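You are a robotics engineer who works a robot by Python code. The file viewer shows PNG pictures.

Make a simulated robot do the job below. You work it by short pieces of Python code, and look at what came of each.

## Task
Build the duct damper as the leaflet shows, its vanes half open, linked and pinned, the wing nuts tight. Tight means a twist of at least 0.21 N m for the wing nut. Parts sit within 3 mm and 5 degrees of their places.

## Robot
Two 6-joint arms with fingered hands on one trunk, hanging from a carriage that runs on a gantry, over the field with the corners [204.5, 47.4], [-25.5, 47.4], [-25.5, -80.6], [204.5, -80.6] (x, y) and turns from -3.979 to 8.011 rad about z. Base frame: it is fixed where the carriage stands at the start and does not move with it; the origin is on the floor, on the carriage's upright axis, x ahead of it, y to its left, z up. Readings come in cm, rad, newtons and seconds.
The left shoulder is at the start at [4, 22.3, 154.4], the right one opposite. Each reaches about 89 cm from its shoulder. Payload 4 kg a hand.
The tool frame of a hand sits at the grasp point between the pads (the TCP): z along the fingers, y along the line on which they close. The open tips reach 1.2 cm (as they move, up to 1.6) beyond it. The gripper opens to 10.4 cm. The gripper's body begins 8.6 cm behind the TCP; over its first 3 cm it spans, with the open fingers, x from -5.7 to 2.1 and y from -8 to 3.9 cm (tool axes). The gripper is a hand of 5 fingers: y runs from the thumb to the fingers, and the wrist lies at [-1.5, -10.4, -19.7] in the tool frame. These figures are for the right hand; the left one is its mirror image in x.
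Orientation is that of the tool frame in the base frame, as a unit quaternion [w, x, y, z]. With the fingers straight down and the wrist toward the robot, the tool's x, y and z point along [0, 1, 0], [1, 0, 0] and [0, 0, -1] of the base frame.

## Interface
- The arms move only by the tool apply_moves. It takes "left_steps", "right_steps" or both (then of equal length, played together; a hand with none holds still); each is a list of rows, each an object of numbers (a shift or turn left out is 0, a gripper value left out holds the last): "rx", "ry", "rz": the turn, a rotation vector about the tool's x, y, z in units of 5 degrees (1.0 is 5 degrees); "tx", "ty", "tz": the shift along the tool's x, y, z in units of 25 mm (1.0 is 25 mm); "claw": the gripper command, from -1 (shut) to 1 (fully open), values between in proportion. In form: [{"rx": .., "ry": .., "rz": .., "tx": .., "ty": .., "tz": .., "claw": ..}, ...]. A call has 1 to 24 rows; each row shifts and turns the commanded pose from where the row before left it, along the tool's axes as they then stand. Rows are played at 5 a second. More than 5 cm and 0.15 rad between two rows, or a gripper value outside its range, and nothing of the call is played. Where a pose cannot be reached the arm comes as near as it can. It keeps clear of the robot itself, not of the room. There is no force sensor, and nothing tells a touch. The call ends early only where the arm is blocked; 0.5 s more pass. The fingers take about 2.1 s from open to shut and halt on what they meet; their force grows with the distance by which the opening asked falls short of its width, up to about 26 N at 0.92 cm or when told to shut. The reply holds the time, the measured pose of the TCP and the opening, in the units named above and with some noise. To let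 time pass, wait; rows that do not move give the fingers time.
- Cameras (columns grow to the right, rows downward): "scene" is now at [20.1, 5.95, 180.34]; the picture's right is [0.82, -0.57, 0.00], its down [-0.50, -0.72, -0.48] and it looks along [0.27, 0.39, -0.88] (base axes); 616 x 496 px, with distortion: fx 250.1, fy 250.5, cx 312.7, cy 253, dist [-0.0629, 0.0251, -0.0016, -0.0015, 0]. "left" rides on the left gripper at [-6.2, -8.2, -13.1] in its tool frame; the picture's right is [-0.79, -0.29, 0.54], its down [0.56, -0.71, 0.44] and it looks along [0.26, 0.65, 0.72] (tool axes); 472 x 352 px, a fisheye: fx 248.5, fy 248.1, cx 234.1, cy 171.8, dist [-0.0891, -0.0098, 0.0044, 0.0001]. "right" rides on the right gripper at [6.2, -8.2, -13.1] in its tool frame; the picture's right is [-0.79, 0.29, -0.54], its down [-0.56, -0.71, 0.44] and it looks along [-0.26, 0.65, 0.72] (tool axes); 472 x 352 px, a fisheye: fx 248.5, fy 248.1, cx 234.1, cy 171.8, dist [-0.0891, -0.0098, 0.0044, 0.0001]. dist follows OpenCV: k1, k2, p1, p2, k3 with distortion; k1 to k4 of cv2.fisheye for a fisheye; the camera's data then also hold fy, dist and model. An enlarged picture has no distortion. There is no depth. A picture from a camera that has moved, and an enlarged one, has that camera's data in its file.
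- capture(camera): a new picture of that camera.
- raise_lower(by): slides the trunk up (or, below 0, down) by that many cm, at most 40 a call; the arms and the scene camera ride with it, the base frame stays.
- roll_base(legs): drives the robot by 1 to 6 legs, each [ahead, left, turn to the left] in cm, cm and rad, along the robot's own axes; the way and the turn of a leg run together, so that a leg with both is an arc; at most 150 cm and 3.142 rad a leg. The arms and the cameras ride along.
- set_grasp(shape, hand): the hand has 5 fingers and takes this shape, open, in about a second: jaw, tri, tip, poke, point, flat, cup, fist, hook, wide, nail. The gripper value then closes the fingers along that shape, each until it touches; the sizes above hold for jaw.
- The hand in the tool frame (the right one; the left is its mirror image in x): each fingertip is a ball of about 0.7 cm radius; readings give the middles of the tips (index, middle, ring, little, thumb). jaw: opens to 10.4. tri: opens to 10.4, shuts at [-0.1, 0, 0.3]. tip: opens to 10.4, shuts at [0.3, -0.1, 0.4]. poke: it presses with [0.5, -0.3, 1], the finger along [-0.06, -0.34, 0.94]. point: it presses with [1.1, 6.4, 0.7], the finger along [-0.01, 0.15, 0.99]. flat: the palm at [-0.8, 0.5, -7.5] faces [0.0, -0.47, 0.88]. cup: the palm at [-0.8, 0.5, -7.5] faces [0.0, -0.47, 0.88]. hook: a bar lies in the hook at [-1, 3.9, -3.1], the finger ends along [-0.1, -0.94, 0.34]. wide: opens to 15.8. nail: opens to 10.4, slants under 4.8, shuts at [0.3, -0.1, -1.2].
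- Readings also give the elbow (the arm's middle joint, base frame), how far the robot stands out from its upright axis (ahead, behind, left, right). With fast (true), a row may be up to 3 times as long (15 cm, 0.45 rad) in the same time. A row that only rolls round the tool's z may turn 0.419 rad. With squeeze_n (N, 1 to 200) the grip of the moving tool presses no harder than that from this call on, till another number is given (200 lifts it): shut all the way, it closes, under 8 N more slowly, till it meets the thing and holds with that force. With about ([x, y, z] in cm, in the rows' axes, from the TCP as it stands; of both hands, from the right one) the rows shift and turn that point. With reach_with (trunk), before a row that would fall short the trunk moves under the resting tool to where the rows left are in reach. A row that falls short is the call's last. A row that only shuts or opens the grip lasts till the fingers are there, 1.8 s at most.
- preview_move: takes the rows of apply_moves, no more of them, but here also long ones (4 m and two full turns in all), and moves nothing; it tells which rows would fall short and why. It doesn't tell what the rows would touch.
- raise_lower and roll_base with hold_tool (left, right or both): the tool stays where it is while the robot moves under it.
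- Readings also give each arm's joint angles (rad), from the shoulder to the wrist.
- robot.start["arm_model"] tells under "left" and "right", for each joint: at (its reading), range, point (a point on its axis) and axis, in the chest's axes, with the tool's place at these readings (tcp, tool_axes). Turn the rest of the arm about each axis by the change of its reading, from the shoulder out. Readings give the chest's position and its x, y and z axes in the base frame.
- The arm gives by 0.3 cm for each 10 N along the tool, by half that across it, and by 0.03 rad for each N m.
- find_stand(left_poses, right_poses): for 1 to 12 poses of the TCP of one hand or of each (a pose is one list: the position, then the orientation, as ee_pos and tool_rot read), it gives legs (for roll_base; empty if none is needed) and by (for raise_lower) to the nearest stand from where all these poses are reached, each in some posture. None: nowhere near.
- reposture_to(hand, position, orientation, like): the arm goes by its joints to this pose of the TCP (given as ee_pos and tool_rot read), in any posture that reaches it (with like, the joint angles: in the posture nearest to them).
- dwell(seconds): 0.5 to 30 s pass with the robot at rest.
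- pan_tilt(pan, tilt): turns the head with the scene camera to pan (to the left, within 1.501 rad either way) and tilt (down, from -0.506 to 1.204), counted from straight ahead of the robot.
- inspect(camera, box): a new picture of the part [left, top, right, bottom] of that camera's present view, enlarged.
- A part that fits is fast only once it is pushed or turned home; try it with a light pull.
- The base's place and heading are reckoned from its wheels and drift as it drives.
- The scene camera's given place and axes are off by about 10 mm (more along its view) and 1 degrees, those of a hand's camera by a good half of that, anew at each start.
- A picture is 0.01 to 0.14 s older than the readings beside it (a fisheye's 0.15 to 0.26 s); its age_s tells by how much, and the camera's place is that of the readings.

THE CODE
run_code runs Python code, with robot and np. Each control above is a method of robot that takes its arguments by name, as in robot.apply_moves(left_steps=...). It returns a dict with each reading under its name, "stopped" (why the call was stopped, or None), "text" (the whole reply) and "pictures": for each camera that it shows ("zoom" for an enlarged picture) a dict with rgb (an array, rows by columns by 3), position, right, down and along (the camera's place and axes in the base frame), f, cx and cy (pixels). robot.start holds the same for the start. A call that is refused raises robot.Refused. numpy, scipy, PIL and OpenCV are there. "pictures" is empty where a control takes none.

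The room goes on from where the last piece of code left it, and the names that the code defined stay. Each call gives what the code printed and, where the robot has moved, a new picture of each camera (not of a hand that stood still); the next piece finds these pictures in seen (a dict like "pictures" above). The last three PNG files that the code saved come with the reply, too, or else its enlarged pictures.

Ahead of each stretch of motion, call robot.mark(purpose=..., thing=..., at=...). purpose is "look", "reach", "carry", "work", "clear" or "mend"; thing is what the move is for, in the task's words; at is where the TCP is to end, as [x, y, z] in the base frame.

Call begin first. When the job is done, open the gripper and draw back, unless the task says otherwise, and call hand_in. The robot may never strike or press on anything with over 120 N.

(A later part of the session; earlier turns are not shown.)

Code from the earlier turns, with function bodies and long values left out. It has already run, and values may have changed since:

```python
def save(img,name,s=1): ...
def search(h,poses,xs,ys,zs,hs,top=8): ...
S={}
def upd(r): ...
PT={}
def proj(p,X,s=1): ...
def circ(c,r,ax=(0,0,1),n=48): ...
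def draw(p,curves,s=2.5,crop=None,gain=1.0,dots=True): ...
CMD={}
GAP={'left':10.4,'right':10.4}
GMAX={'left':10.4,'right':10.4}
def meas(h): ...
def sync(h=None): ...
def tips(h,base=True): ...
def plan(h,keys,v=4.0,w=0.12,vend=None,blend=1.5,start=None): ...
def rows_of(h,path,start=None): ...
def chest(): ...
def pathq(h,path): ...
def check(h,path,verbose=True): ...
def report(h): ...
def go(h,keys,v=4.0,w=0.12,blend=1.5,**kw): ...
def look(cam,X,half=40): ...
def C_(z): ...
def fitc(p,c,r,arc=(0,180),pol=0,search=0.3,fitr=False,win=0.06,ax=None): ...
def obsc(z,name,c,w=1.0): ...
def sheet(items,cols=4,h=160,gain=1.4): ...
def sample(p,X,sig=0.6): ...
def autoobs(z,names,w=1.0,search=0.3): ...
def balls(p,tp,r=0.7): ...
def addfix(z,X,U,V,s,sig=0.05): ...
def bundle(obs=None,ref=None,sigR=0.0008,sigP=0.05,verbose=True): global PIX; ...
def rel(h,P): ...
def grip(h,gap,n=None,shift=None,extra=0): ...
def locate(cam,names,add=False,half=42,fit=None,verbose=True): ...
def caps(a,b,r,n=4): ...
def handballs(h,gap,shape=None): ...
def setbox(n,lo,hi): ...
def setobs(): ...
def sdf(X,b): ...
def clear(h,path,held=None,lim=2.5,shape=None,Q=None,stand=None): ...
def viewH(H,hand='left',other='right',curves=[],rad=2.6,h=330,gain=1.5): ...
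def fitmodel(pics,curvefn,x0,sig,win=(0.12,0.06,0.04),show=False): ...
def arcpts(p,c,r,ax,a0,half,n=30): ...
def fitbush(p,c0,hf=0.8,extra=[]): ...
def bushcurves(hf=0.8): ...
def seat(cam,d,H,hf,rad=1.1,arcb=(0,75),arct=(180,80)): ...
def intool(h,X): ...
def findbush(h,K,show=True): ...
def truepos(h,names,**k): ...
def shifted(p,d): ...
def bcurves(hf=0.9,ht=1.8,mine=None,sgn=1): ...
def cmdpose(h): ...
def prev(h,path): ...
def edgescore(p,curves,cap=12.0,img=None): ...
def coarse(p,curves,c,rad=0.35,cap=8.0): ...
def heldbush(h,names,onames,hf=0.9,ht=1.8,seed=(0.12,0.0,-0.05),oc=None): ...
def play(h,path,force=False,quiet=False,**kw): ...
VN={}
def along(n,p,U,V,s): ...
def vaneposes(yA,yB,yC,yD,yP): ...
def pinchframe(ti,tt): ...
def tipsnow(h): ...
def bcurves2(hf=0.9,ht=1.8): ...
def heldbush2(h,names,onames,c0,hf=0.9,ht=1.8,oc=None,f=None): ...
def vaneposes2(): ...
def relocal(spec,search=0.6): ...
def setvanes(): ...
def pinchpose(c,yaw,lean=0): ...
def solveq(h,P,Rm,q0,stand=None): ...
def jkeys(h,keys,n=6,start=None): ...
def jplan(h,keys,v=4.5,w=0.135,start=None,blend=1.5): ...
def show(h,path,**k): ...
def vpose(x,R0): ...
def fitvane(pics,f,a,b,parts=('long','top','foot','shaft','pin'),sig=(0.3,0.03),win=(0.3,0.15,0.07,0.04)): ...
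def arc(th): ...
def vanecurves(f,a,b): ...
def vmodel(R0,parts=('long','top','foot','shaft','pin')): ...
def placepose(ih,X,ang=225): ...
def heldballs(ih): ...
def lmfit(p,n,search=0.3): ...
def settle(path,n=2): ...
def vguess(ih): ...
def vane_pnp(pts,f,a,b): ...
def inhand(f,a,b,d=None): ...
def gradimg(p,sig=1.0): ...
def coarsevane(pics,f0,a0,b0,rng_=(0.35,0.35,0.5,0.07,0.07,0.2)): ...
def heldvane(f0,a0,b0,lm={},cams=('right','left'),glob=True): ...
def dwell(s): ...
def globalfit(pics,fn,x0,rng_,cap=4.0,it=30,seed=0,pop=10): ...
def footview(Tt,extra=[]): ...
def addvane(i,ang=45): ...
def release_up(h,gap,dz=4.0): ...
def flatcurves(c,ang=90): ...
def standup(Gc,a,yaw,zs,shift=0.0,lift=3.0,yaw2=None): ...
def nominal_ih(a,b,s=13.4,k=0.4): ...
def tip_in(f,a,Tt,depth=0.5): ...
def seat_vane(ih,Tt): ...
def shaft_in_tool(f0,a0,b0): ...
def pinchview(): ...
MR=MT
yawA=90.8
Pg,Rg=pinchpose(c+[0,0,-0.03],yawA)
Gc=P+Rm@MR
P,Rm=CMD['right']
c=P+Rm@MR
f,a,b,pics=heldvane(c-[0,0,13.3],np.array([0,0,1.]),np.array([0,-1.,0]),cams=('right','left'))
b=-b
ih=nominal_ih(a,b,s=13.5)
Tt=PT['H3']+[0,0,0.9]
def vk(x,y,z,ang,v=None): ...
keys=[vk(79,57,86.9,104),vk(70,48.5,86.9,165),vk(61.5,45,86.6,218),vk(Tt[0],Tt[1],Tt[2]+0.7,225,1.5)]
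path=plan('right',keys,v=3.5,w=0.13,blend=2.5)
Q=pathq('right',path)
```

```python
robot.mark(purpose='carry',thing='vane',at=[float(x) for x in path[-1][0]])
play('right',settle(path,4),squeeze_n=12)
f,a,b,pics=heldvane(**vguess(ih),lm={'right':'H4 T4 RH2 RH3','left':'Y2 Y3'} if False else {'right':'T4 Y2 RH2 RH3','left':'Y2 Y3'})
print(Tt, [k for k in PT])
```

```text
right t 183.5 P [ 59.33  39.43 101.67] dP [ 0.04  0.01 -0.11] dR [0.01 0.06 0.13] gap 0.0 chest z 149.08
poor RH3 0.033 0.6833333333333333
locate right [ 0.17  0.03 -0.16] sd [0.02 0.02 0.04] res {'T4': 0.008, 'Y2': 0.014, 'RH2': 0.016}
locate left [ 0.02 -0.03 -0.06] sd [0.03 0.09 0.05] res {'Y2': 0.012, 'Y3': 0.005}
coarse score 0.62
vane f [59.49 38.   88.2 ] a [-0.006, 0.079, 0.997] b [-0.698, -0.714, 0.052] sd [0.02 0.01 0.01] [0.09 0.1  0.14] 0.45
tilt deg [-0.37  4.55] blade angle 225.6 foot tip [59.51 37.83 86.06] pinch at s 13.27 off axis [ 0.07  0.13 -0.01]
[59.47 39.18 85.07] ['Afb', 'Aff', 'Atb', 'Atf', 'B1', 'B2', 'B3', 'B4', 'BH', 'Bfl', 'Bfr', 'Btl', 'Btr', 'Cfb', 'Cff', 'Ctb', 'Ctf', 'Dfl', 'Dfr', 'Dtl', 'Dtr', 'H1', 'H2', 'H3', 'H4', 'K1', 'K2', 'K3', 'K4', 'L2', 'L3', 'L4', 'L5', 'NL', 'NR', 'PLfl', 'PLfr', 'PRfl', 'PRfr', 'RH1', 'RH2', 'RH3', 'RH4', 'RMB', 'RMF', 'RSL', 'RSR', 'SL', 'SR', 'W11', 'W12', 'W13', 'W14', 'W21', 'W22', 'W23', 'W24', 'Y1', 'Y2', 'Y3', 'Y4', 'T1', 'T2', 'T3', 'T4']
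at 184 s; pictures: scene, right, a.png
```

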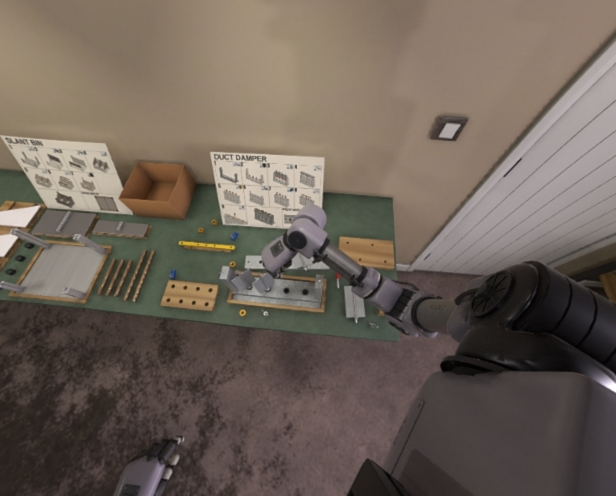

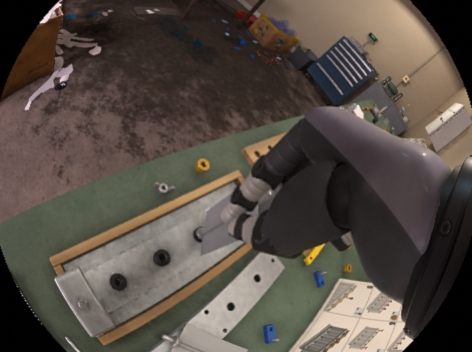

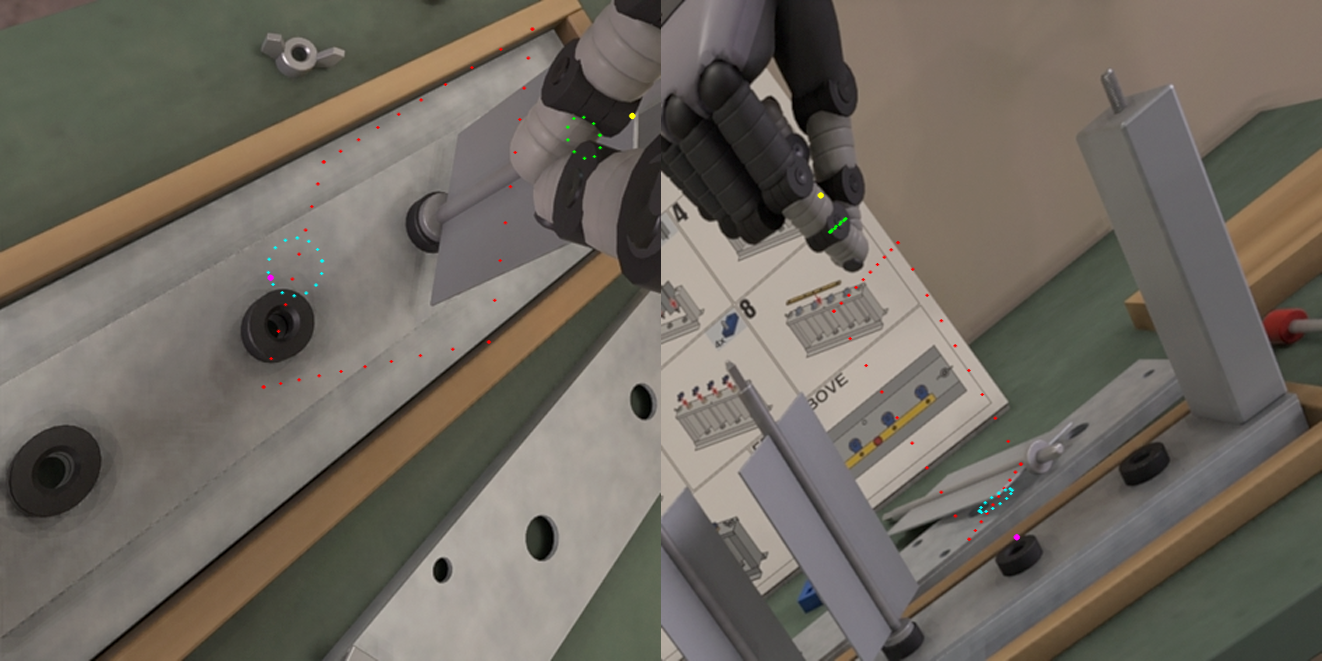

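```python
zs=look('scene',[62,52,84],40); zr=look('right',[64,53,84],75); zl=look('left',[64,53,84],30)
save(zs['rgb'],'a.png'); save(zr['rgb'],'b.png'); save(zl['rgb'],'c.png')
```

```text
at 184 s; pictures: a.png, b.png, c.png
```

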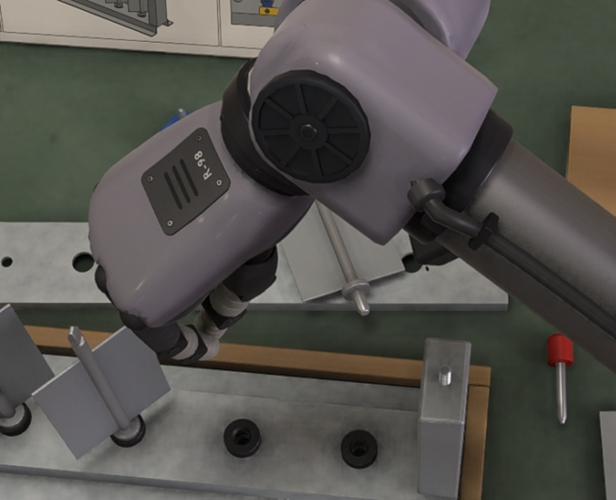

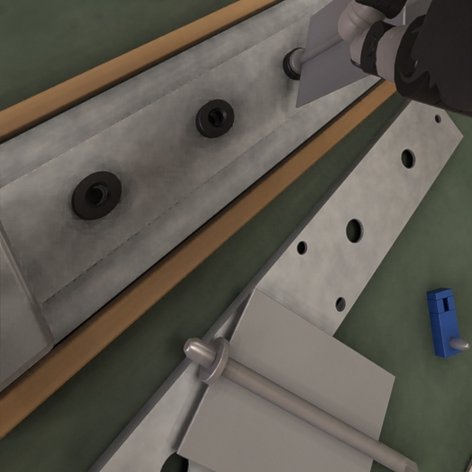

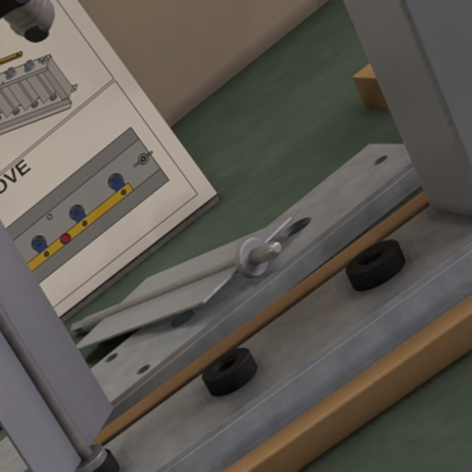

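```python
print(S['right_fingertips'],[k for k in S])
P,Rm=CMD['right']
dR=locate('right','T3 T4 Y2')[0]; dL=locate('left','Y2 Y3 T3 T4')[0]
pr=shifted(C_(zr),dR); pl=shifted(C_(zl),dL); ps=C_(zs)
f,a,b=vane_pnp([(pr,256,288,1,0,3.39),(pr,177,452,1,0,-3.39),(pr,395,376,1,11.9,3.39),(pr,188,347,1,-2.15,0),(pl,72,329,1,15.68,0),(pl,278,247,1,-2.15,0),(ps,365,312,1,-2.15,0),(ps,303,301,1,0,3.39)],np.array([65,50,84.1]),np.array([-0.45,0.88,-0.12])/0.9957,np.array([-0.89,-0.455,0]))
print(f,a,b)
zr2=look('right',f+8*a,75); pr2=shifted(C_(zr2),dR)
f,a,b=fitvane([pr2,pl],f,a,b,('long','foot','top'),sig=(0.15,0.02),win=(0.15,0.07,0.04))
print(f+13.3*a,f+15.68*a)
save(np.hstack([draw(pr2,vanecurves(f,a,b),1.4),draw(pl,vanecurves(f,a,b),1.4)]),'a.png')
for n in 'RH1 RH2 RMF RMB RSL'.split():
    p=shifted(C_(look('right',PT[n],42)),dR); c,r,e,ok=lmfit(p,n,0.6); print(n,PT[n],c-PT[n],round(e,3),ok)
```

```text
[[0.56, 0.22, 0.3], [-0.98, -0.16, -5.85], [-2.7, -0.38, -6.63], [-4.32, -0.66, -7.15], [-0.21, -0.26, 0.2]] ['stopped', 'clock', 'left_ee_pos', 'left_tool_rot', 'left_finger_gap', 'left_shape', 'left_fingertips', 'left_joint angles', 'left_elbow', 'right_ee_pos', 'right_tool_rot', 'right_finger_gap', 'right_shape', 'right_fingertips', 'right_joint angles', 'right_elbow', 'trunk travel left (down, up)', 'robot x, y, heading', 'stands out', 'chest position', 'chest axes', 'head pan, tilt', 'arm_model', 'cut short', "left joints allow a turn about the tool's z of", 'left hand out of reach, approached as far as the arm can', "right joints allow a turn about the tool's z of"]
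locate right [ 0.17  0.02 -0.15] sd [0.02 0.02 0.05] res {'T3': 0.028, 'T4': 0.014, 'Y2': 0.023}
poor T3 0.049 0.48333333333333334
locate left [ 0.02 -0.03 -0.07] sd [0.03 0.08 0.04] res {'Y2': 0.006, 'Y3': 0.006, 'T4': 0.021}
pnp rms 0.94
[65.03 49.88 84.27] [-0.43  0.89 -0.13] [-0.9  -0.43  0.07]
vane f [65.06 49.84 84.31] a [-0.436, 0.89, -0.132] b [-0.9, -0.432, 0.06] sd [0.01 0.01 0.01] [0.06 0.08 0.08] 0.3
[59.26 61.68 82.55] [58.22 63.8  82.24]
RH1 [47.52 50.19 83.28] [-0.01  0.01  0.  ] 0.005 0.9333333333333333
RH2 [54.48 50.84 83.26] [-0.01  0.02  0.  ] 0.006 1.0
RMF [58.14 49.04 83.31] [0.85 0.13 0.  ] 0.039 0.5333333333333333
RMB [57.77 53.25 83.27] [ 0.66 -0.28  0.  ] 0.028 0.7166666666666667
RSL [42.63 49.73 83.29] [-0.17  0.36  0.  ] 0.025 0.7333333333333333
at 184 s; pictures: a.png
```

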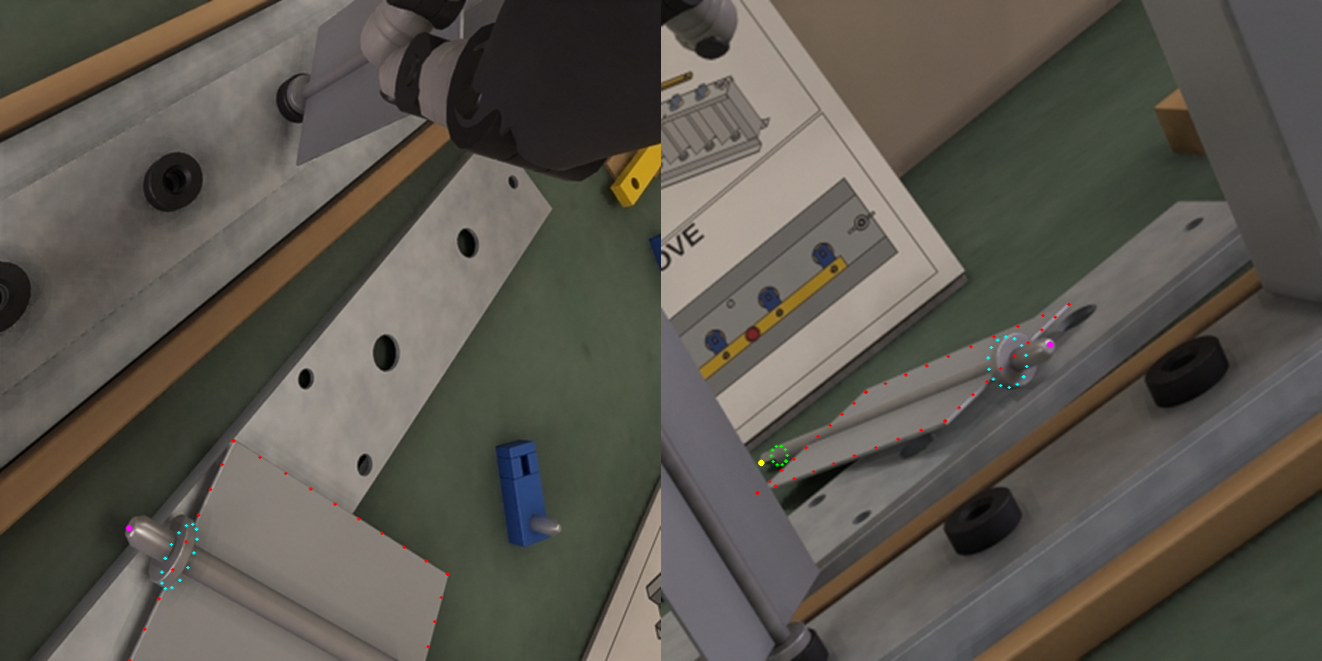

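```python
VN['A']=dict(f=f,a=a,b=b,t=f+11.9*a)
ah=a*[1,1,0]/np.linalg.norm(a[:2]); yawA=np.degrees(np.arctan2(a[1],a[0]))+90
c=f+13.2*a; c[2]=82.9
P1,R1=pinchpose(c+[0,0,2.0],yawA)
path=plan('right',[(np.array([59.5,47,99]),None,2.4),(P1+[0,-1,4],R1,2.4),(P1,R1,2.4,2.0)],v=4.5)
check('right',path); clear('right',path); print(yawA,P1)
p2=[(*pinchpose(c,yawA),None),(*pinchpose(c-2*ah,yawA),None)]+standup(f+13.3*a-1.3*ah+[0,0,0.6],np.r_[ah*0.997,-0.075],yawA,83.27,shift=3.0,lift=2.5)
check('right',path+p2); clear('right',path+p2); print(p2[-1][0])
```

```text
rows 9 err 2.56 margins [1.24 0.41 0.   1.69 0.49 1.21] min|q6| 0.83 max dq [0.33 0.07 0.51 0.12 0.15 0.4 ] end q [ 0.86  0.37  0.03  1.16 -0.87 -1.71]
clear {'fingers-bench': (2.3, 8), 'thumb-bench': (2.2, 8)}
206.09697835755324 [59.21 61.88 85.26]
Traceback (most recent call last):
  File "code122", line 8, in <module>
    p2=[(*pinchpose(c,yawA),None),(*pinchpose(c-2*ah,yawA),None)]+standup(f+13.3*a-1.3*ah+[0,0,0.6],np.r_[ah*0.997,-0.075],yawA,83.27,shift=3.0,lift=2.5)
                                                                  ~~~~~~~^^^^^^^^^^^^^^^^^^^^^^^^^^^^^^^^^^^^^^^^^^^^^^^^^^^^^^^^^^^^^^^^^^^^^^^^^^^^^^^^
  File "code93", line 4, in standup
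    ah=a*[1,1,0]; ah/=np.linalg.norm(ah); L0=15.45; Fo=Gc-L0*a; t0=np.degrees(np.arcsin(a[2])); out=[]
       ~^~~~~~~~
ValueError: operands could not be broadcast together with shapes (4,) (3,)
at 184 s; pictures: none, as the robot has not moved
```

```python
def poseset(yaw,lean=0):
    o=[pinchpose(c,yaw,lean),pinchpose(c-2*ah,yaw,lean),pinchpose([61,58,91],yaw,lean),pinchpose([65,50,98.5],yaw),pinchpose([65,50,101.5],yaw),pinchpose([59.5,39.2,101.3],225),pinchpose([59.5,39.2,98.6],225),pinchpose([59.5,39.2,103],225)]
    return o
C,Hc=chest()
for lean in(0,10,-10):
    print('lean',lean); search('right',poseset(yawA,lean),[C[0]],[C[1]],[141,143,145,146,147,149],[150],top=4)
print('free'); search('right',poseset(yawA),np.arange(78,100,4.),np.arange(-6,10,3.),[143,146,149],[140,150,160,170],top=6)
print(S['trunk travel left (down, up)'],S['stands out'])
```

```text
lean 0
(np.float64(86.75), np.float64(-2.08), 143, 150) 0.29 [0.3 0.5 0.6 0.6 0.5 0.4 0.4 0.3]
(np.float64(86.75), np.float64(-2.08), 141, 150) 0.28 [0.5 0.6 0.7 0.5 0.5 0.3 0.4 0.3]
(np.float64(86.75), np.float64(-2.08), 145, 150) -0.8 [-0.8  0.4  0.6  0.6  0.6  0.4  0.4  0.4]
(np.float64(86.75), np.float64(-2.08), 146, 150) -1.59 [-1.6  0.2  0.6  0.6  0.6  0.4  0.4  0.4]
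lean 10
(np.float64(86.75), np.float64(-2.08), 141, 150) -1.43 [-1.4  0.3  0.6  0.5  0.5  0.3  0.4  0.3]
(np.float64(86.75), np.float64(-2.08), 143, 150) -2.94 [-2.9 -1.   0.6  0.6  0.5  0.4  0.4  0.3]
(np.float64(86.75), np.float64(-2.08), 145, 150) -4.6 [-4.6 -2.4  0.6  0.6  0.6  0.4  0.4  0.4]
(np.float64(86.75), np.float64(-2.08), 146, 150) -4.82 [-4.8 -2.9  0.6  0.6  0.6  0.4  0.4  0.4]
lean -10
(np.float64(86.75), np.float64(-2.08), 146, 150) 0.36 [0.4 0.5 0.6 0.6 0.6 0.4 0.4 0.4]
(np.float64(86.75), np.float64(-2.08), 145, 150) 0.36 [0.5 0.5 0.6 0.6 0.6 0.4 0.4 0.4]
(np.float64(86.75), np.float64(-2.08), 143, 150) 0.32 [0.6 0.6 0.6 0.6 0.5 0.4 0.4 0.3]
(np.float64(86.75), np.float64(-2.08), 141, 150) 0.28 [0.6 0.6 0.7 0.5 0.5 0.3 0.4 0.3]
free
(np.float64(98.0), np.float64(3.0), 146, 170) 0.45 [0.5 0.6 0.7 0.5 0.5 0.5 0.5 0.5]
(np.float64(98.0), np.float64(0.0), 143, 170) 0.43 [0.5 0.7 0.7 0.5 0.5 0.5 0.5 0.4]
(np.float64(94.0), np.float64(0.0), 143, 160) 0.43 [0.4 0.6 0.7 0.6 0.5 0.5 0.4 0.4]
(np.float64(98.0), np.float64(6.0), 149, 170) 0.41 [0.4 0.6 0.7 0.6 0.5 0.4 0.4 0.5]
(np.float64(94.0), np.float64(3.0), 149, 170) 0.41 [0.4 0.6 0.6 0.6 0.5 0.5 0.5 0.4]
(np.float64(98.0), np.float64(6.0), 146, 170) 0.41 [0.6 0.6 0.7 0.5 0.4 0.5 0.4 0.4]
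[-66.3, 13.7] [51.0, 9.4, 52.5, 37.9]
at 184 s; pictures: none, as the robot has not moved
```

```python
path=plan('right',[(np.array([59.5,47,101]),None,2.4),(P1+[0,0,6.5],R1,2.4)],v=4.5)
check('right',path); clear('right',path)
robot.mark(purpose='mend',thing='vane',at=[float(x) for x in P1])
play('right',path)
z0=chest()[0][2]
r=upd(robot.raise_lower(by=-6.5)); print(r['stopped'],chest()[0],meas('right')[0],P1,meas('left')[0])
```

```text
rows 7 err 0.01 margins [1.24 0.42 0.67 1.85 0.48 1.81] min|q6| 1.07 max dq [0.11 0.08 0.24 0.08 0.1  0.07] end q [ 0.5   0.42  0.84  1.01 -1.07 -1.2 ]
clear {}
right t 185.5 P [59.17 61.83 91.68] dP [-0.04 -0.05 -0.08] dR [0.02 0.07 0.07] gap 2.26 chest z 149.08
None [ 86.84  -2.09 142.66] [59.23 61.83 85.13] [59.21 61.88 85.26] [40.83 -7.78 94.64]
at 187 s; pictures: scene, right, left
```

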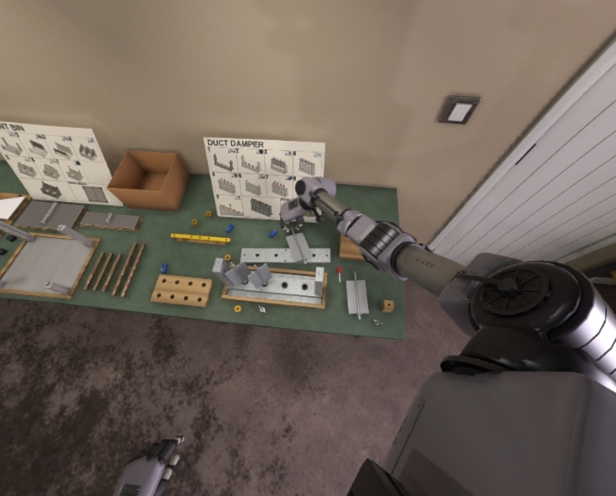

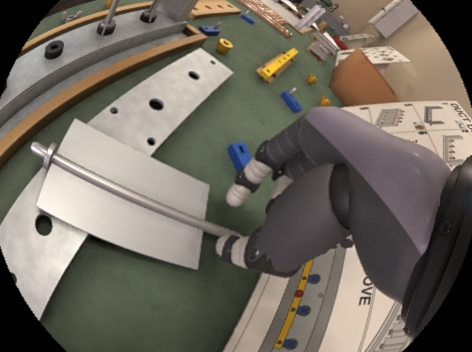

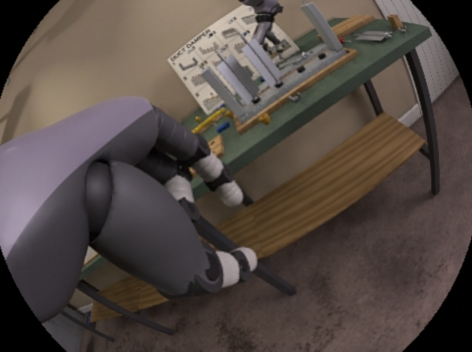

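```python
for h in('left','right'): CMD[h]=(CMD[h][0]+[0,0,-6.5],CMD[h][1])
T,d=truepos('right','RH1 RH2 RH4 T3')
f,a,b=shaft_in_tool(f-d,a,b); print(f+d)
print(S['right_fingertips'],tips('right')+d); pinchview()
```

```text
locate right [ 0.02 -0.11  0.02] sd [0.02 0.01 0.02] res {'RH1': 0.045, 'RH2': 0.026, 'RH4': 0.024, 'T3': 0.064}
true [59.25 61.72 85.15] true-cmd [ 0.04 -0.16 -0.11]
vane f [65.   49.84 84.22] a [-0.428, 0.895, -0.125] b [-0.903, -0.426, 0.043] sd [0.01 0.02 0.03] [0.25 0.2  0.11] 0.31
pinch at s 12.84 pinch centre off the axis [-0.19  0.21  2.16]
[65.02 49.73 84.24]
[[0.74, 1.86, 0.38], [-1.01, -0.38, -4.78], [-2.55, -0.74, -5.61], [-4.25, -0.99, -6.24], [-0.03, -1.97, 0.25]] [[57.54 60.66 84.84]
 [59.61 62.85 89.91]
 [59.72 64.44 90.71]
 [59.69 66.16 91.32]
 [61.18 62.1  84.83]]
at 187 s; pictures: a.png
```

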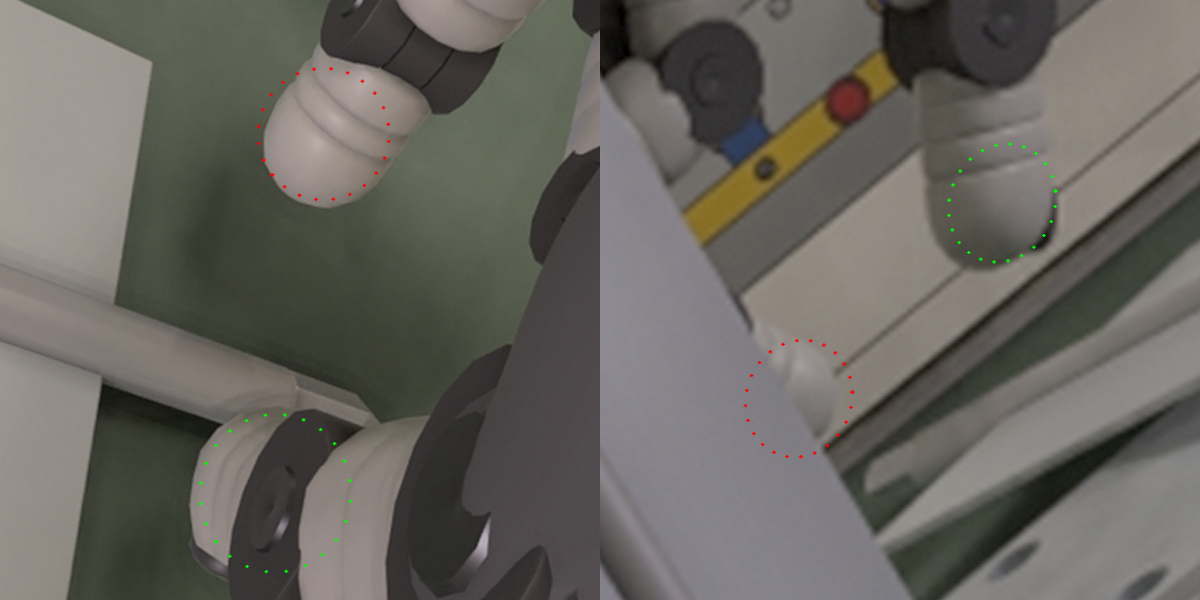

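```python
P,Rm=CMD['right']; ah=a*[1,1,0]/np.linalg.norm(a[:2]); P0=P+[0.06,0.03,-2.0]
path=[(P+(P0-P)*t,Rm,None) for t in(0.35,0.8,1)]+[(P0-ah*s,Rm,None) for s in(0.3,0.7,1.1,1.45,1.65,1.65)]+[(P0-ah*1.3+[0,0,0.15],Rm,None),(P0-ah*1.1+[0,0,0.5],Rm,None)]
robot.mark(purpose='mend',thing='vane',at=[float(x) for x in path[-1][0]])
play('right',settle(path,2))
f0=f-1.25*ah; a0=np.r_[ah[:2],-0.07]; a0/=np.linalg.norm(a0); f0[2]=84.15
z2=look('right',f0+8*a0,110); save(z2['rgb'],'b.png'); save(look('left',f0+5*a0,25)['rgb'],'c.png')
f,a,b=shaft_in_tool(f0,a0,b-a0*(a0@b))
save(draw(C_(z2),vanecurves(f,a,b),1.5),'b.png')
```

```text
right t 189.5 P [59.74 60.73 83.58] dP [-0.01 -0.19 -0.18] dR [0.02 0.07 0.07] gap 2.45 chest z 142.66
vane f [65.33 48.25 84.23] a [-0.388, 0.922, 0.007] b [-0.919, -0.386, -0.067] sd [0.02 0.02 0.03] [0.28 0.23 0.14] 0.22
pinch at s 13.36 pinch centre off the axis [-0.32 -0.13 -1.1 ]
at 190 s; pictures: scene, right, c.png, b.png
```

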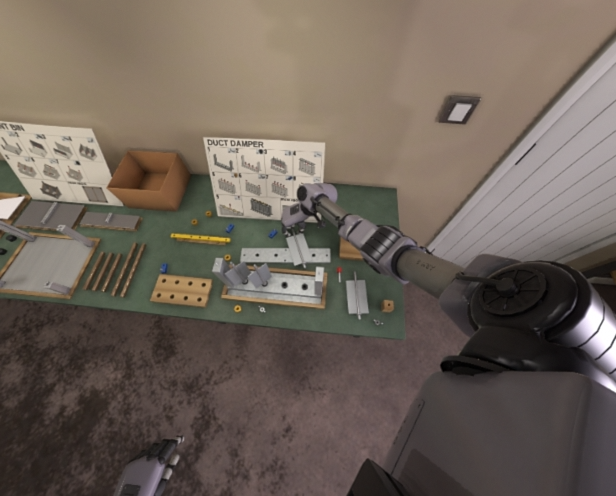

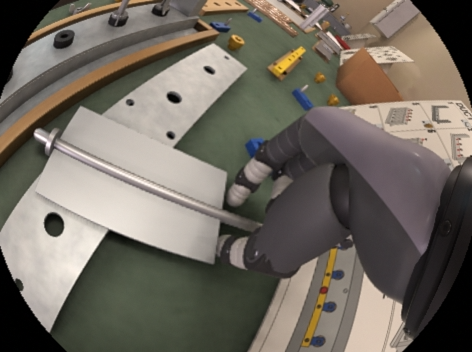

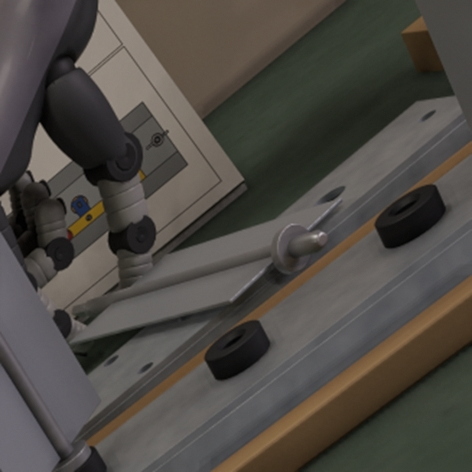

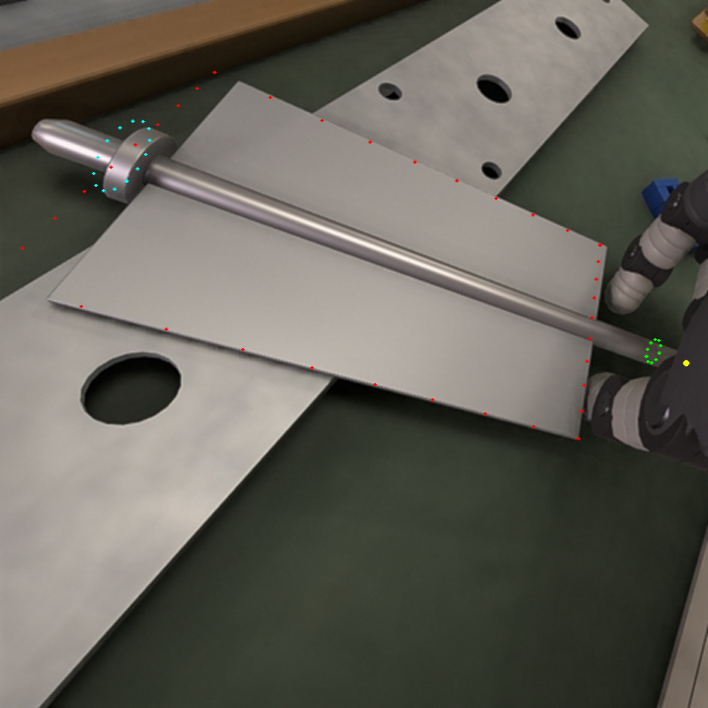

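```python
p=C_(z2)
f,a,b=vane_pnp([(p,238,82,1.5,0,3.39),(p,49,299,1.5,0,-3.39),(p,607,245,1.5,11.9,3.39),(p,579,439,1.5,11.9,-3.39),(p,35,130,1.5,-2.15,0)],f,a,b); print(f,a,b)
def rel(f,a,b,half=110,s0=8,show_=True):
    z=look('right',f+s0*a,half); P,Rm=meas('right'); p=C_(z)
    f3,a3,b3=fitvane([p],f,a,b,('long','top','foot'),sig=(0.2,0.02),win=(0.15,0.07,0.04)); c=P+Rm@MR; s=(c-f3)@a3; o=c-f3-s*a3
    print('pinch at s',s.round(2),'pinch centre off axis: world',o,'along b',(o@b3).round(2),'along n',(o@np.cross(a3,b3)).round(2),'cmd-meas',CMD['right'][0]-P)
    if show_: save(draw(p,vanecurves(f3,a3,b3),1.5),'b.png')
    return f3,a3,b3,s,o
f,a,b,s,o=rel(f,a,b)
f,a,b,s,o=rel(f,a,b)
T,d=truepos('right','RH1 RH2 RH4 T3'); print(f+d)
```

```text
pnp rms 0.98
[64.98 48.64 83.71] [-0.4   0.92 -0.  ] [-0.92 -0.4   0.03]
vane f [64.96 48.55 83.67] a [-0.392, 0.92, -0.001] b [-0.919, -0.392, 0.023] sd [0.01 0.01 0.02] [0.18 0.15 0.09] 0.45
pinch at s 12.95 pinch centre off axis: world [-0.05 -0.02 -0.44] along b 0.05 along n -0.44 cmd-meas [0.01 0.19 0.18]
vane f [64.96 48.56 83.67] a [-0.392, 0.92, -0.001] b [-0.919, -0.392, 0.023] sd [0.01 0.01 0.02] [0.18 0.15 0.09] 0.54
pinch at s 12.94 pinch centre off axis: world [-0.06 -0.02 -0.44] along b 0.05 along n -0.44 cmd-meas [0.01 0.19 0.18]
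locate right [ 0.06 -0.05 -0.06] sd [0.02 0.01 0.02] res {'RH1': 0.041, 'RH2': 0.028, 'RH4': 0.036, 'T3': 0.078}
true [59.8  60.68 83.52] true-cmd [ 0.05 -0.24 -0.24]
[65.02 48.51 83.61]
at 190 s; pictures: b.png
```

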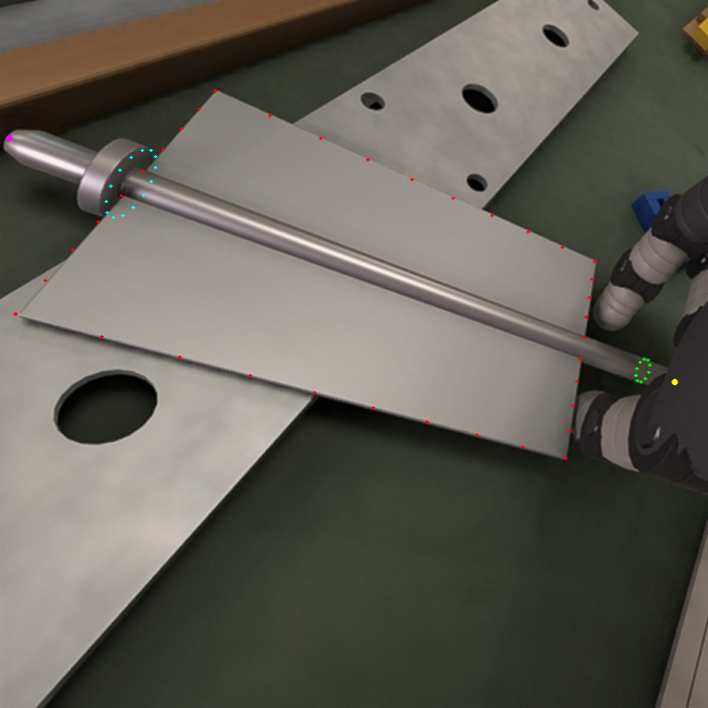

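```python
P,Rm=CMD['right']; c0=P+Rm@MR; yawA=np.degrees(np.arctan2(a[1],a[0]))+90
cg=c0-o+[0,0,-0.14]+(13.05-s)*a
Pg,Rg=pinchpose(cg,yawA); print(yawA,Pg-P)
robot.mark(purpose='reach',thing='vane',at=[float(x) for x in Pg])
play('right',[(Pg,Rg,None),(Pg,Rg,0),(Pg,Rg,None)],squeeze_n=5)
print(S['right_fingertips'])
f,a,b,s,o=rel(f,a,b); pinchview()
```

```text
203.0992502060114 [0.03 0.13 0.3 ]
right t 191.7 P [59.79 60.83 84.02] dP [ 0.01 -0.22 -0.04] dR [ 0.04  0.13 -0.1 ] gap 0.03 chest z 142.66
[[0.62, 0.66, 0.47], [-1.01, -0.31, -5.48], [-2.58, -0.66, -6.19], [-4.21, -0.93, -6.7], [-0.08, -1.08, 0.26]]
vane f [65.14 48.6  83.67] a [-0.393, 0.919, -0.006] b [-0.919, -0.393, -0.025] sd [0.01 0.01 0.02] [0.18 0.15 0.08] 0.36
pinch at s 13.04 pinch centre off axis: world [-0.15 -0.06  0.07] along b 0.16 along n 0.07 cmd-meas [-0.01  0.22  0.04]
at 192 s; pictures: scene, right, b.png, a.png
```

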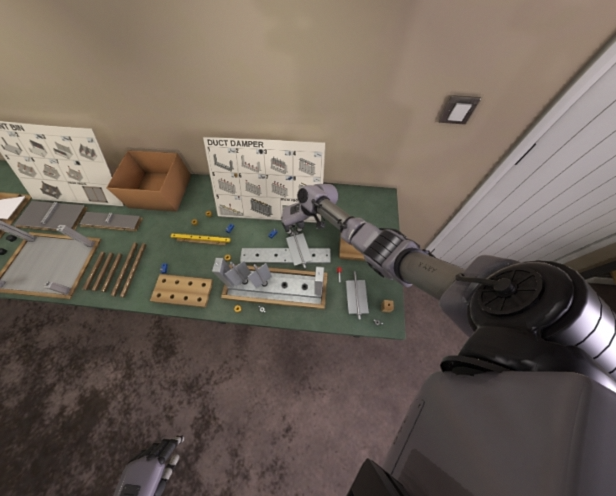

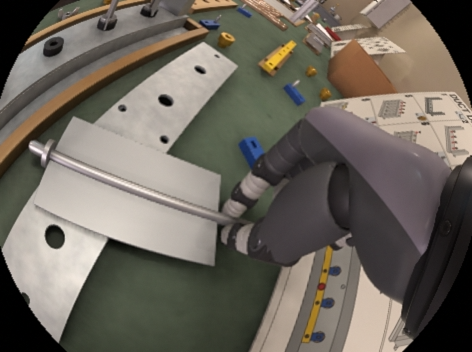

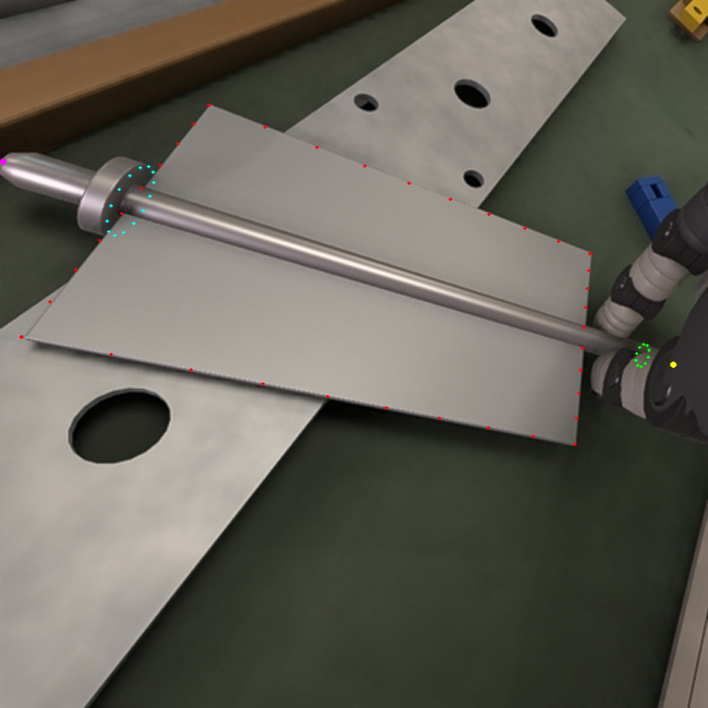

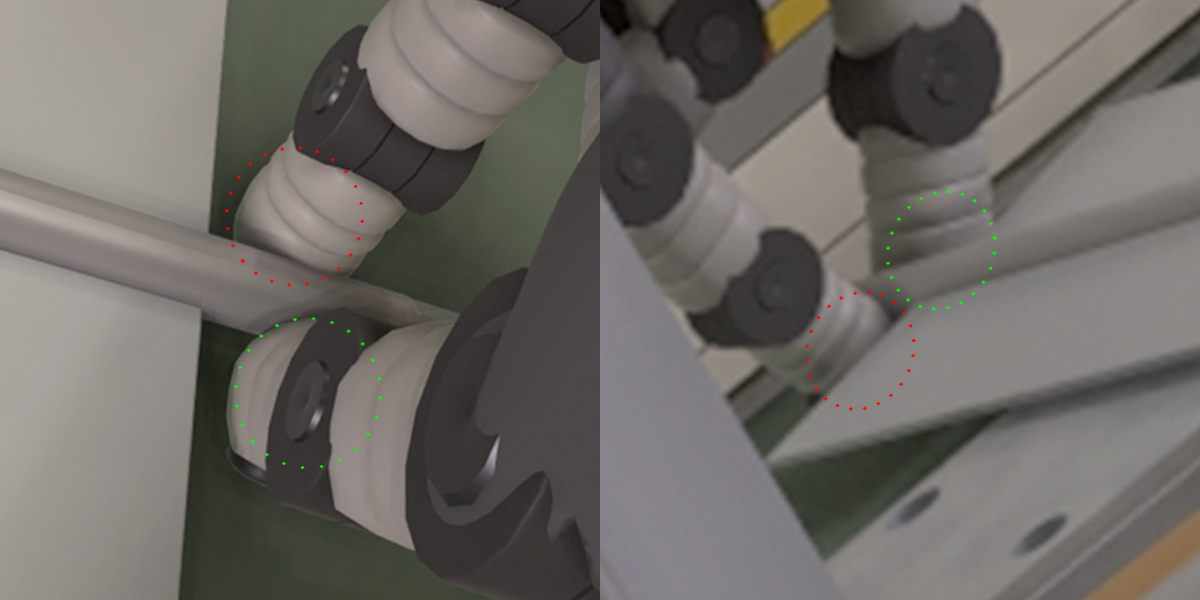

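```python
P,Rm=CMD['right']; Pg=P+[0,0,-0.2]+0.05*a-0.1*b
robot.mark(purpose='reach',thing='vane',at=[float(x) for x in Pg])
play('right',[(P,Rm,1.5),(Pg,Rm,None),(Pg,Rm,None),(Pg,Rm,0),(Pg,Rm,None)],squeeze_n=5)
print(S['right_fingertips'])
f,a,b,s,o=rel(f,a,b); pinchview()
```

```text
right t 194.7 P [59.84 60.94 83.73] dP [-0.01 -0.19 -0.13] dR [ 0.04  0.13 -0.02] gap 0.0 chest z 142.66
[[0.55, 0.19, 0.32], [-1.01, -0.31, -5.48], [-2.58, -0.66, -6.19], [-4.23, -0.96, -6.75], [-0.02, -0.68, 0.2]]
vane f [65.01 48.47 83.51] a [-0.391, 0.92, 0.037] b [-0.92, -0.391, 0.001] sd [0.01 0.03 0.06] [0.42 0.52 0.15] 0.34
pinch at s 13.18 pinch centre off axis: world [ 0.06  0.05 -0.62] along b -0.08 along n -0.62 cmd-meas [0.01 0.19 0.13]
at 195 s; pictures: scene, b.png, a.png
```

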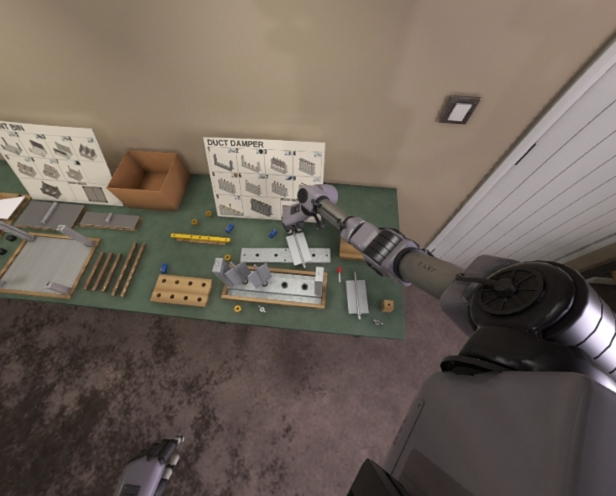

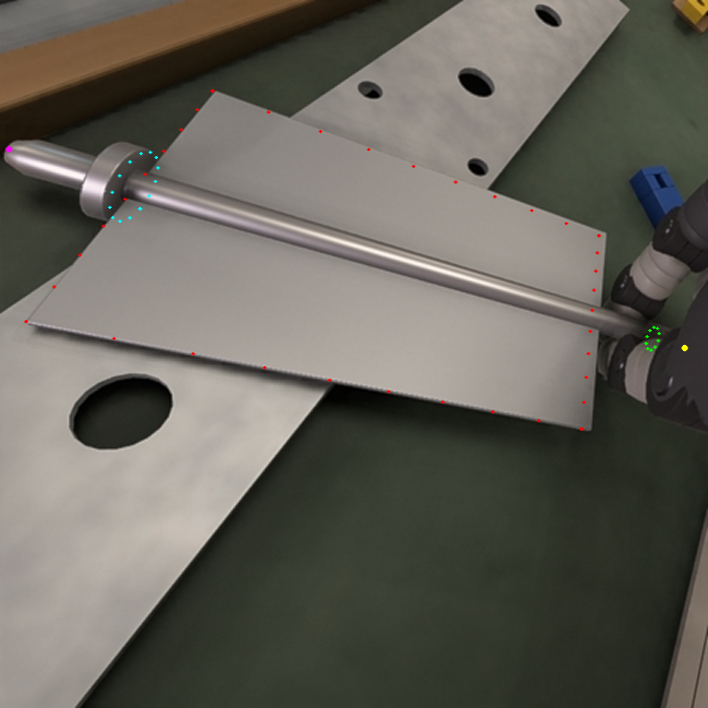

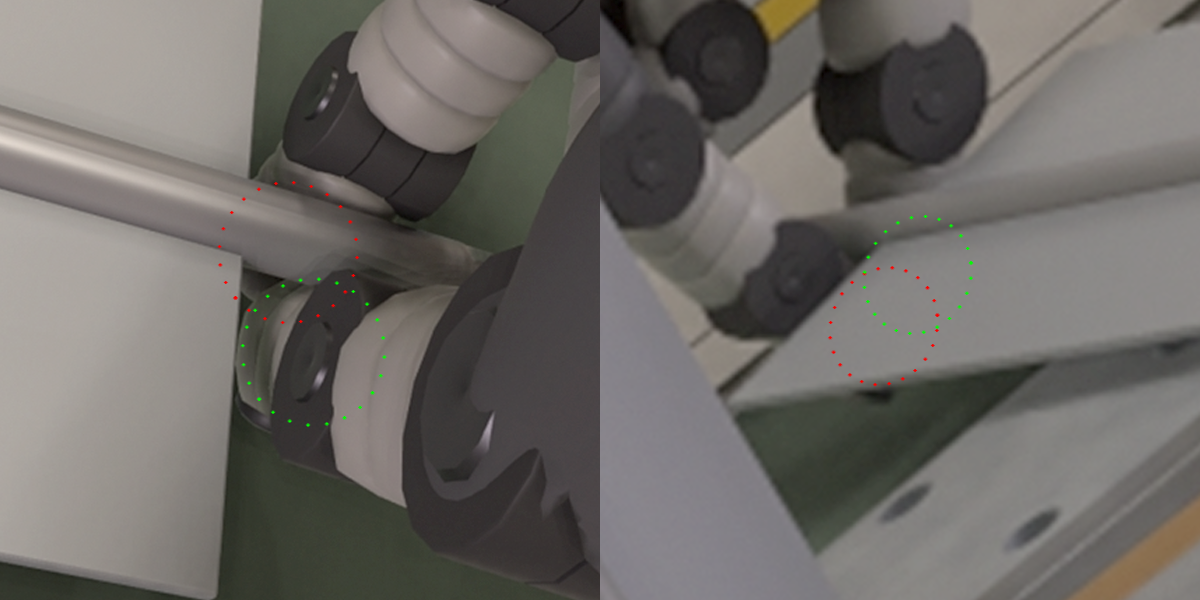

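```python
P,Rm=CMD['right']; P2=P+[0,0,3.0]+0.1*a
robot.mark(purpose='mend',thing='vane',at=[float(x) for x in P2])
c0=P2+Rm@MR; P2,R2=pinchpose(c0,yawA-8)
play('right',[(P,Rm,2.4)]+plan('right',[(P2,R2,None)],v=1.1,blend=0))
```

```text
right t 197.2 P [59.93 61.19 86.65] dP [ 0.08 -0.04 -0.21] dR [-0.    0.01  0.12] gap 0.1 chest z 142.66
at 197 s; pictures: scene, right
```

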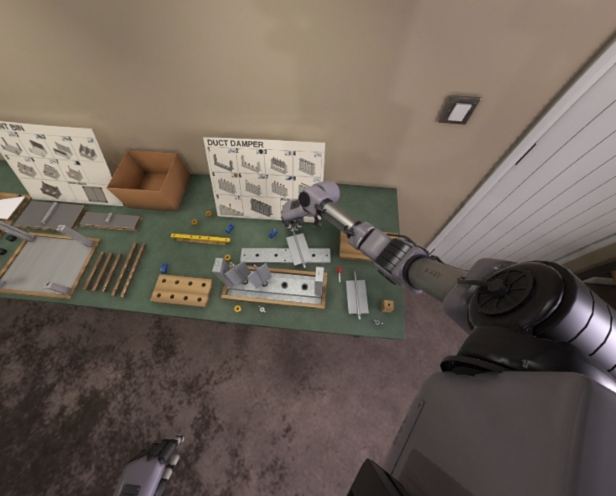

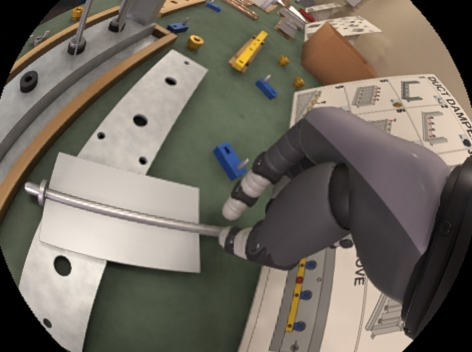

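```python
f0=np.array([65.0,48.55,83.67]); a0=np.array([-0.392,0.92,0]); b0=np.array([-0.92,-0.392,0])
f,a,b,s,o=rel(f0,a0,b0)
if o[2]>2:
    upd(robot.set_grasp(shape='tri',hand='right')); GAP['right']=10.4; print(S['right_fingertips'],GMAX)
    f,a,b,s,o=rel(f,a,b)
```

```text
vane f [64.88 48.55 83.75] a [-0.377, 0.926, 0.011] b [-0.926, -0.377, -0.011] sd [0.01 0.02 0.05] [0.41 0.36 0.13] 0.29
pinch at s 13.3 pinch centre off axis: world [0.1  0.01 2.4 ] along b -0.13 along n 2.4 cmd-meas [-0.08  0.04  0.21]
[[0.97, 4.85, 0.61], [-1.02, 5.17, 0.51], [-2.63, -0.85, -5.48], [-4.18, -0.95, -6.19], [-0.01, -5.88, 0.19]] {'left': 10.4, 'right': 10.4}
vane f [64.97 48.57 83.6 ] a [-0.383, 0.924, 0.015] b [-0.924, -0.382, -0.019] sd [0.01 0.02 0.06] [0.51 0.37 0.14] 0.26
pinch at s 13.34 pinch centre off axis: world [ 0.06 -0.02  2.49] along b -0.09 along n 2.49 cmd-meas [-0.04  0.05  0.21]
at 198 s; pictures: scene, right, b.png
```

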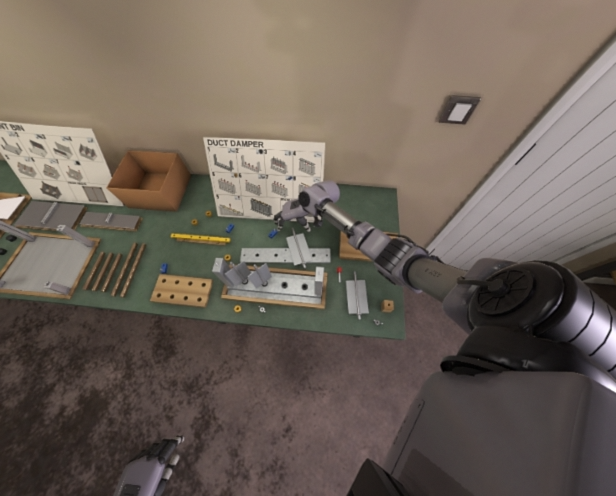

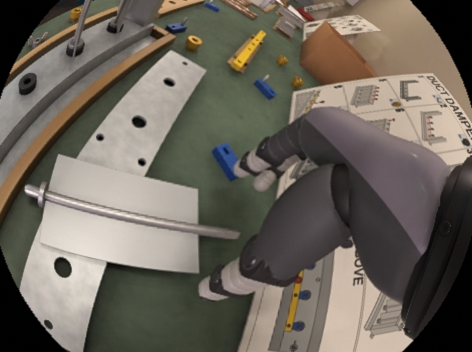

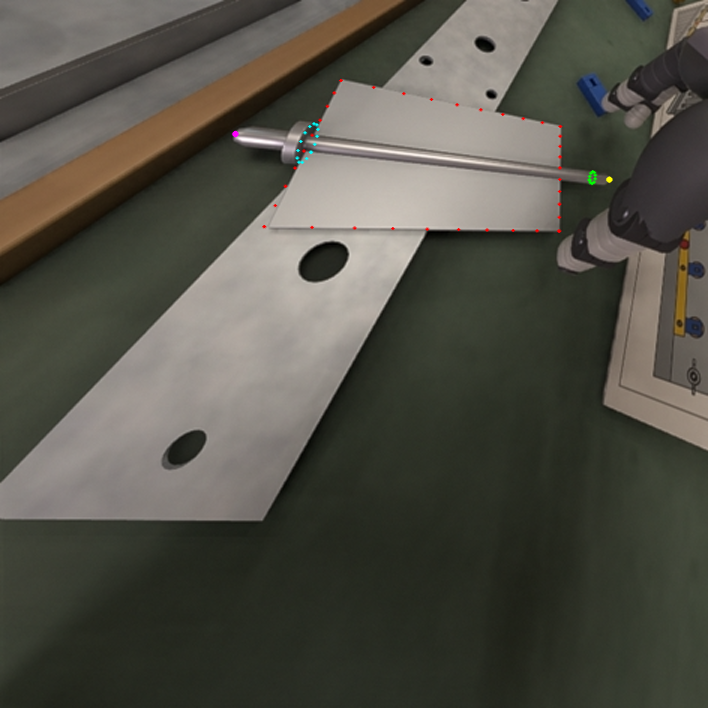

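```python
yawA=np.degrees(np.arctan2(a[1],a[0]))+90
P,Rm=CMD['right']; c0=P+Rm@MR
cg=np.array([64.98,48.56,83.67])+13.1*np.array([-0.385,0.923,0])+[0,0.15,0.16]
Pg,Rg=pinchpose(cg,yawA-8)
path=plan('right',[(P+(Pg-P)*0.1,None,3.4),(Pg,Rg,1.7,0.7)],blend=1.0)
robot.mark(purpose='reach',thing='vane',at=[float(x) for x in Pg])
play('right',settle(path,2))
print(S['right_fingertips'])
T,d=truepos('right','RH1 RH2 RH4')
f,a,b,s,o=rel(f0,a0,b0,95,8); f,a,b,s,o=rel(f,a,b,80,9); print('true tips',tips('right')[[0,1,4]]+d); pinchview()
```

```text
right t 204.4 P [59.89 61.12 84.12] dP [-0.02  0.01 -0.07] dR [0.15 0.   0.14] gap 1.8 chest z 142.66
[[0.66, 1.61, 0.39], [-1.02, 1.49, 0.39], [-2.72, -0.77, -5.49], [-4.18, -0.95, -6.19], [-0.02, -1.67, 0.19]]
locate right [ 0.09 -0.08 -0.13] sd [0.02 0.01 0.02] res {'RH1': 0.015, 'RH2': 0.001, 'RH4': 0.004}
true [59.98 61.04 83.99] true-cmd [ 0.07 -0.06 -0.2 ]
vane f [64.85 48.57 83.77] a [-0.369, 0.93, 0.011] b [-0.93, -0.368, -0.012] sd [0.01 0.01 0.03] [0.24 0.16 0.09] 0.3
pinch at s 13.2 pinch centre off axis: world [-0.06 -0.02 -0.15] along b 0.07 along n -0.15 cmd-meas [ 0.02 -0.01  0.07]
vane f [64.84 48.56 83.73] a [-0.367, 0.93, 0.014] b [-0.93, -0.367, -0.011] sd [0.01 0.02 0.02] [0.3  0.21 0.13] 0.13
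pinch at s 13.21 pinch centre off axis: world [-0.07 -0.03 -0.16] along b 0.08 along n -0.16 cmd-meas [ 0.02 -0.01  0.07]
true tips [[58.34 60.42 83.66]
 [58.5  62.09 83.64]
 [61.64 61.02 83.74]]
at 204 s; pictures: scene, right, b.png, a.png
```

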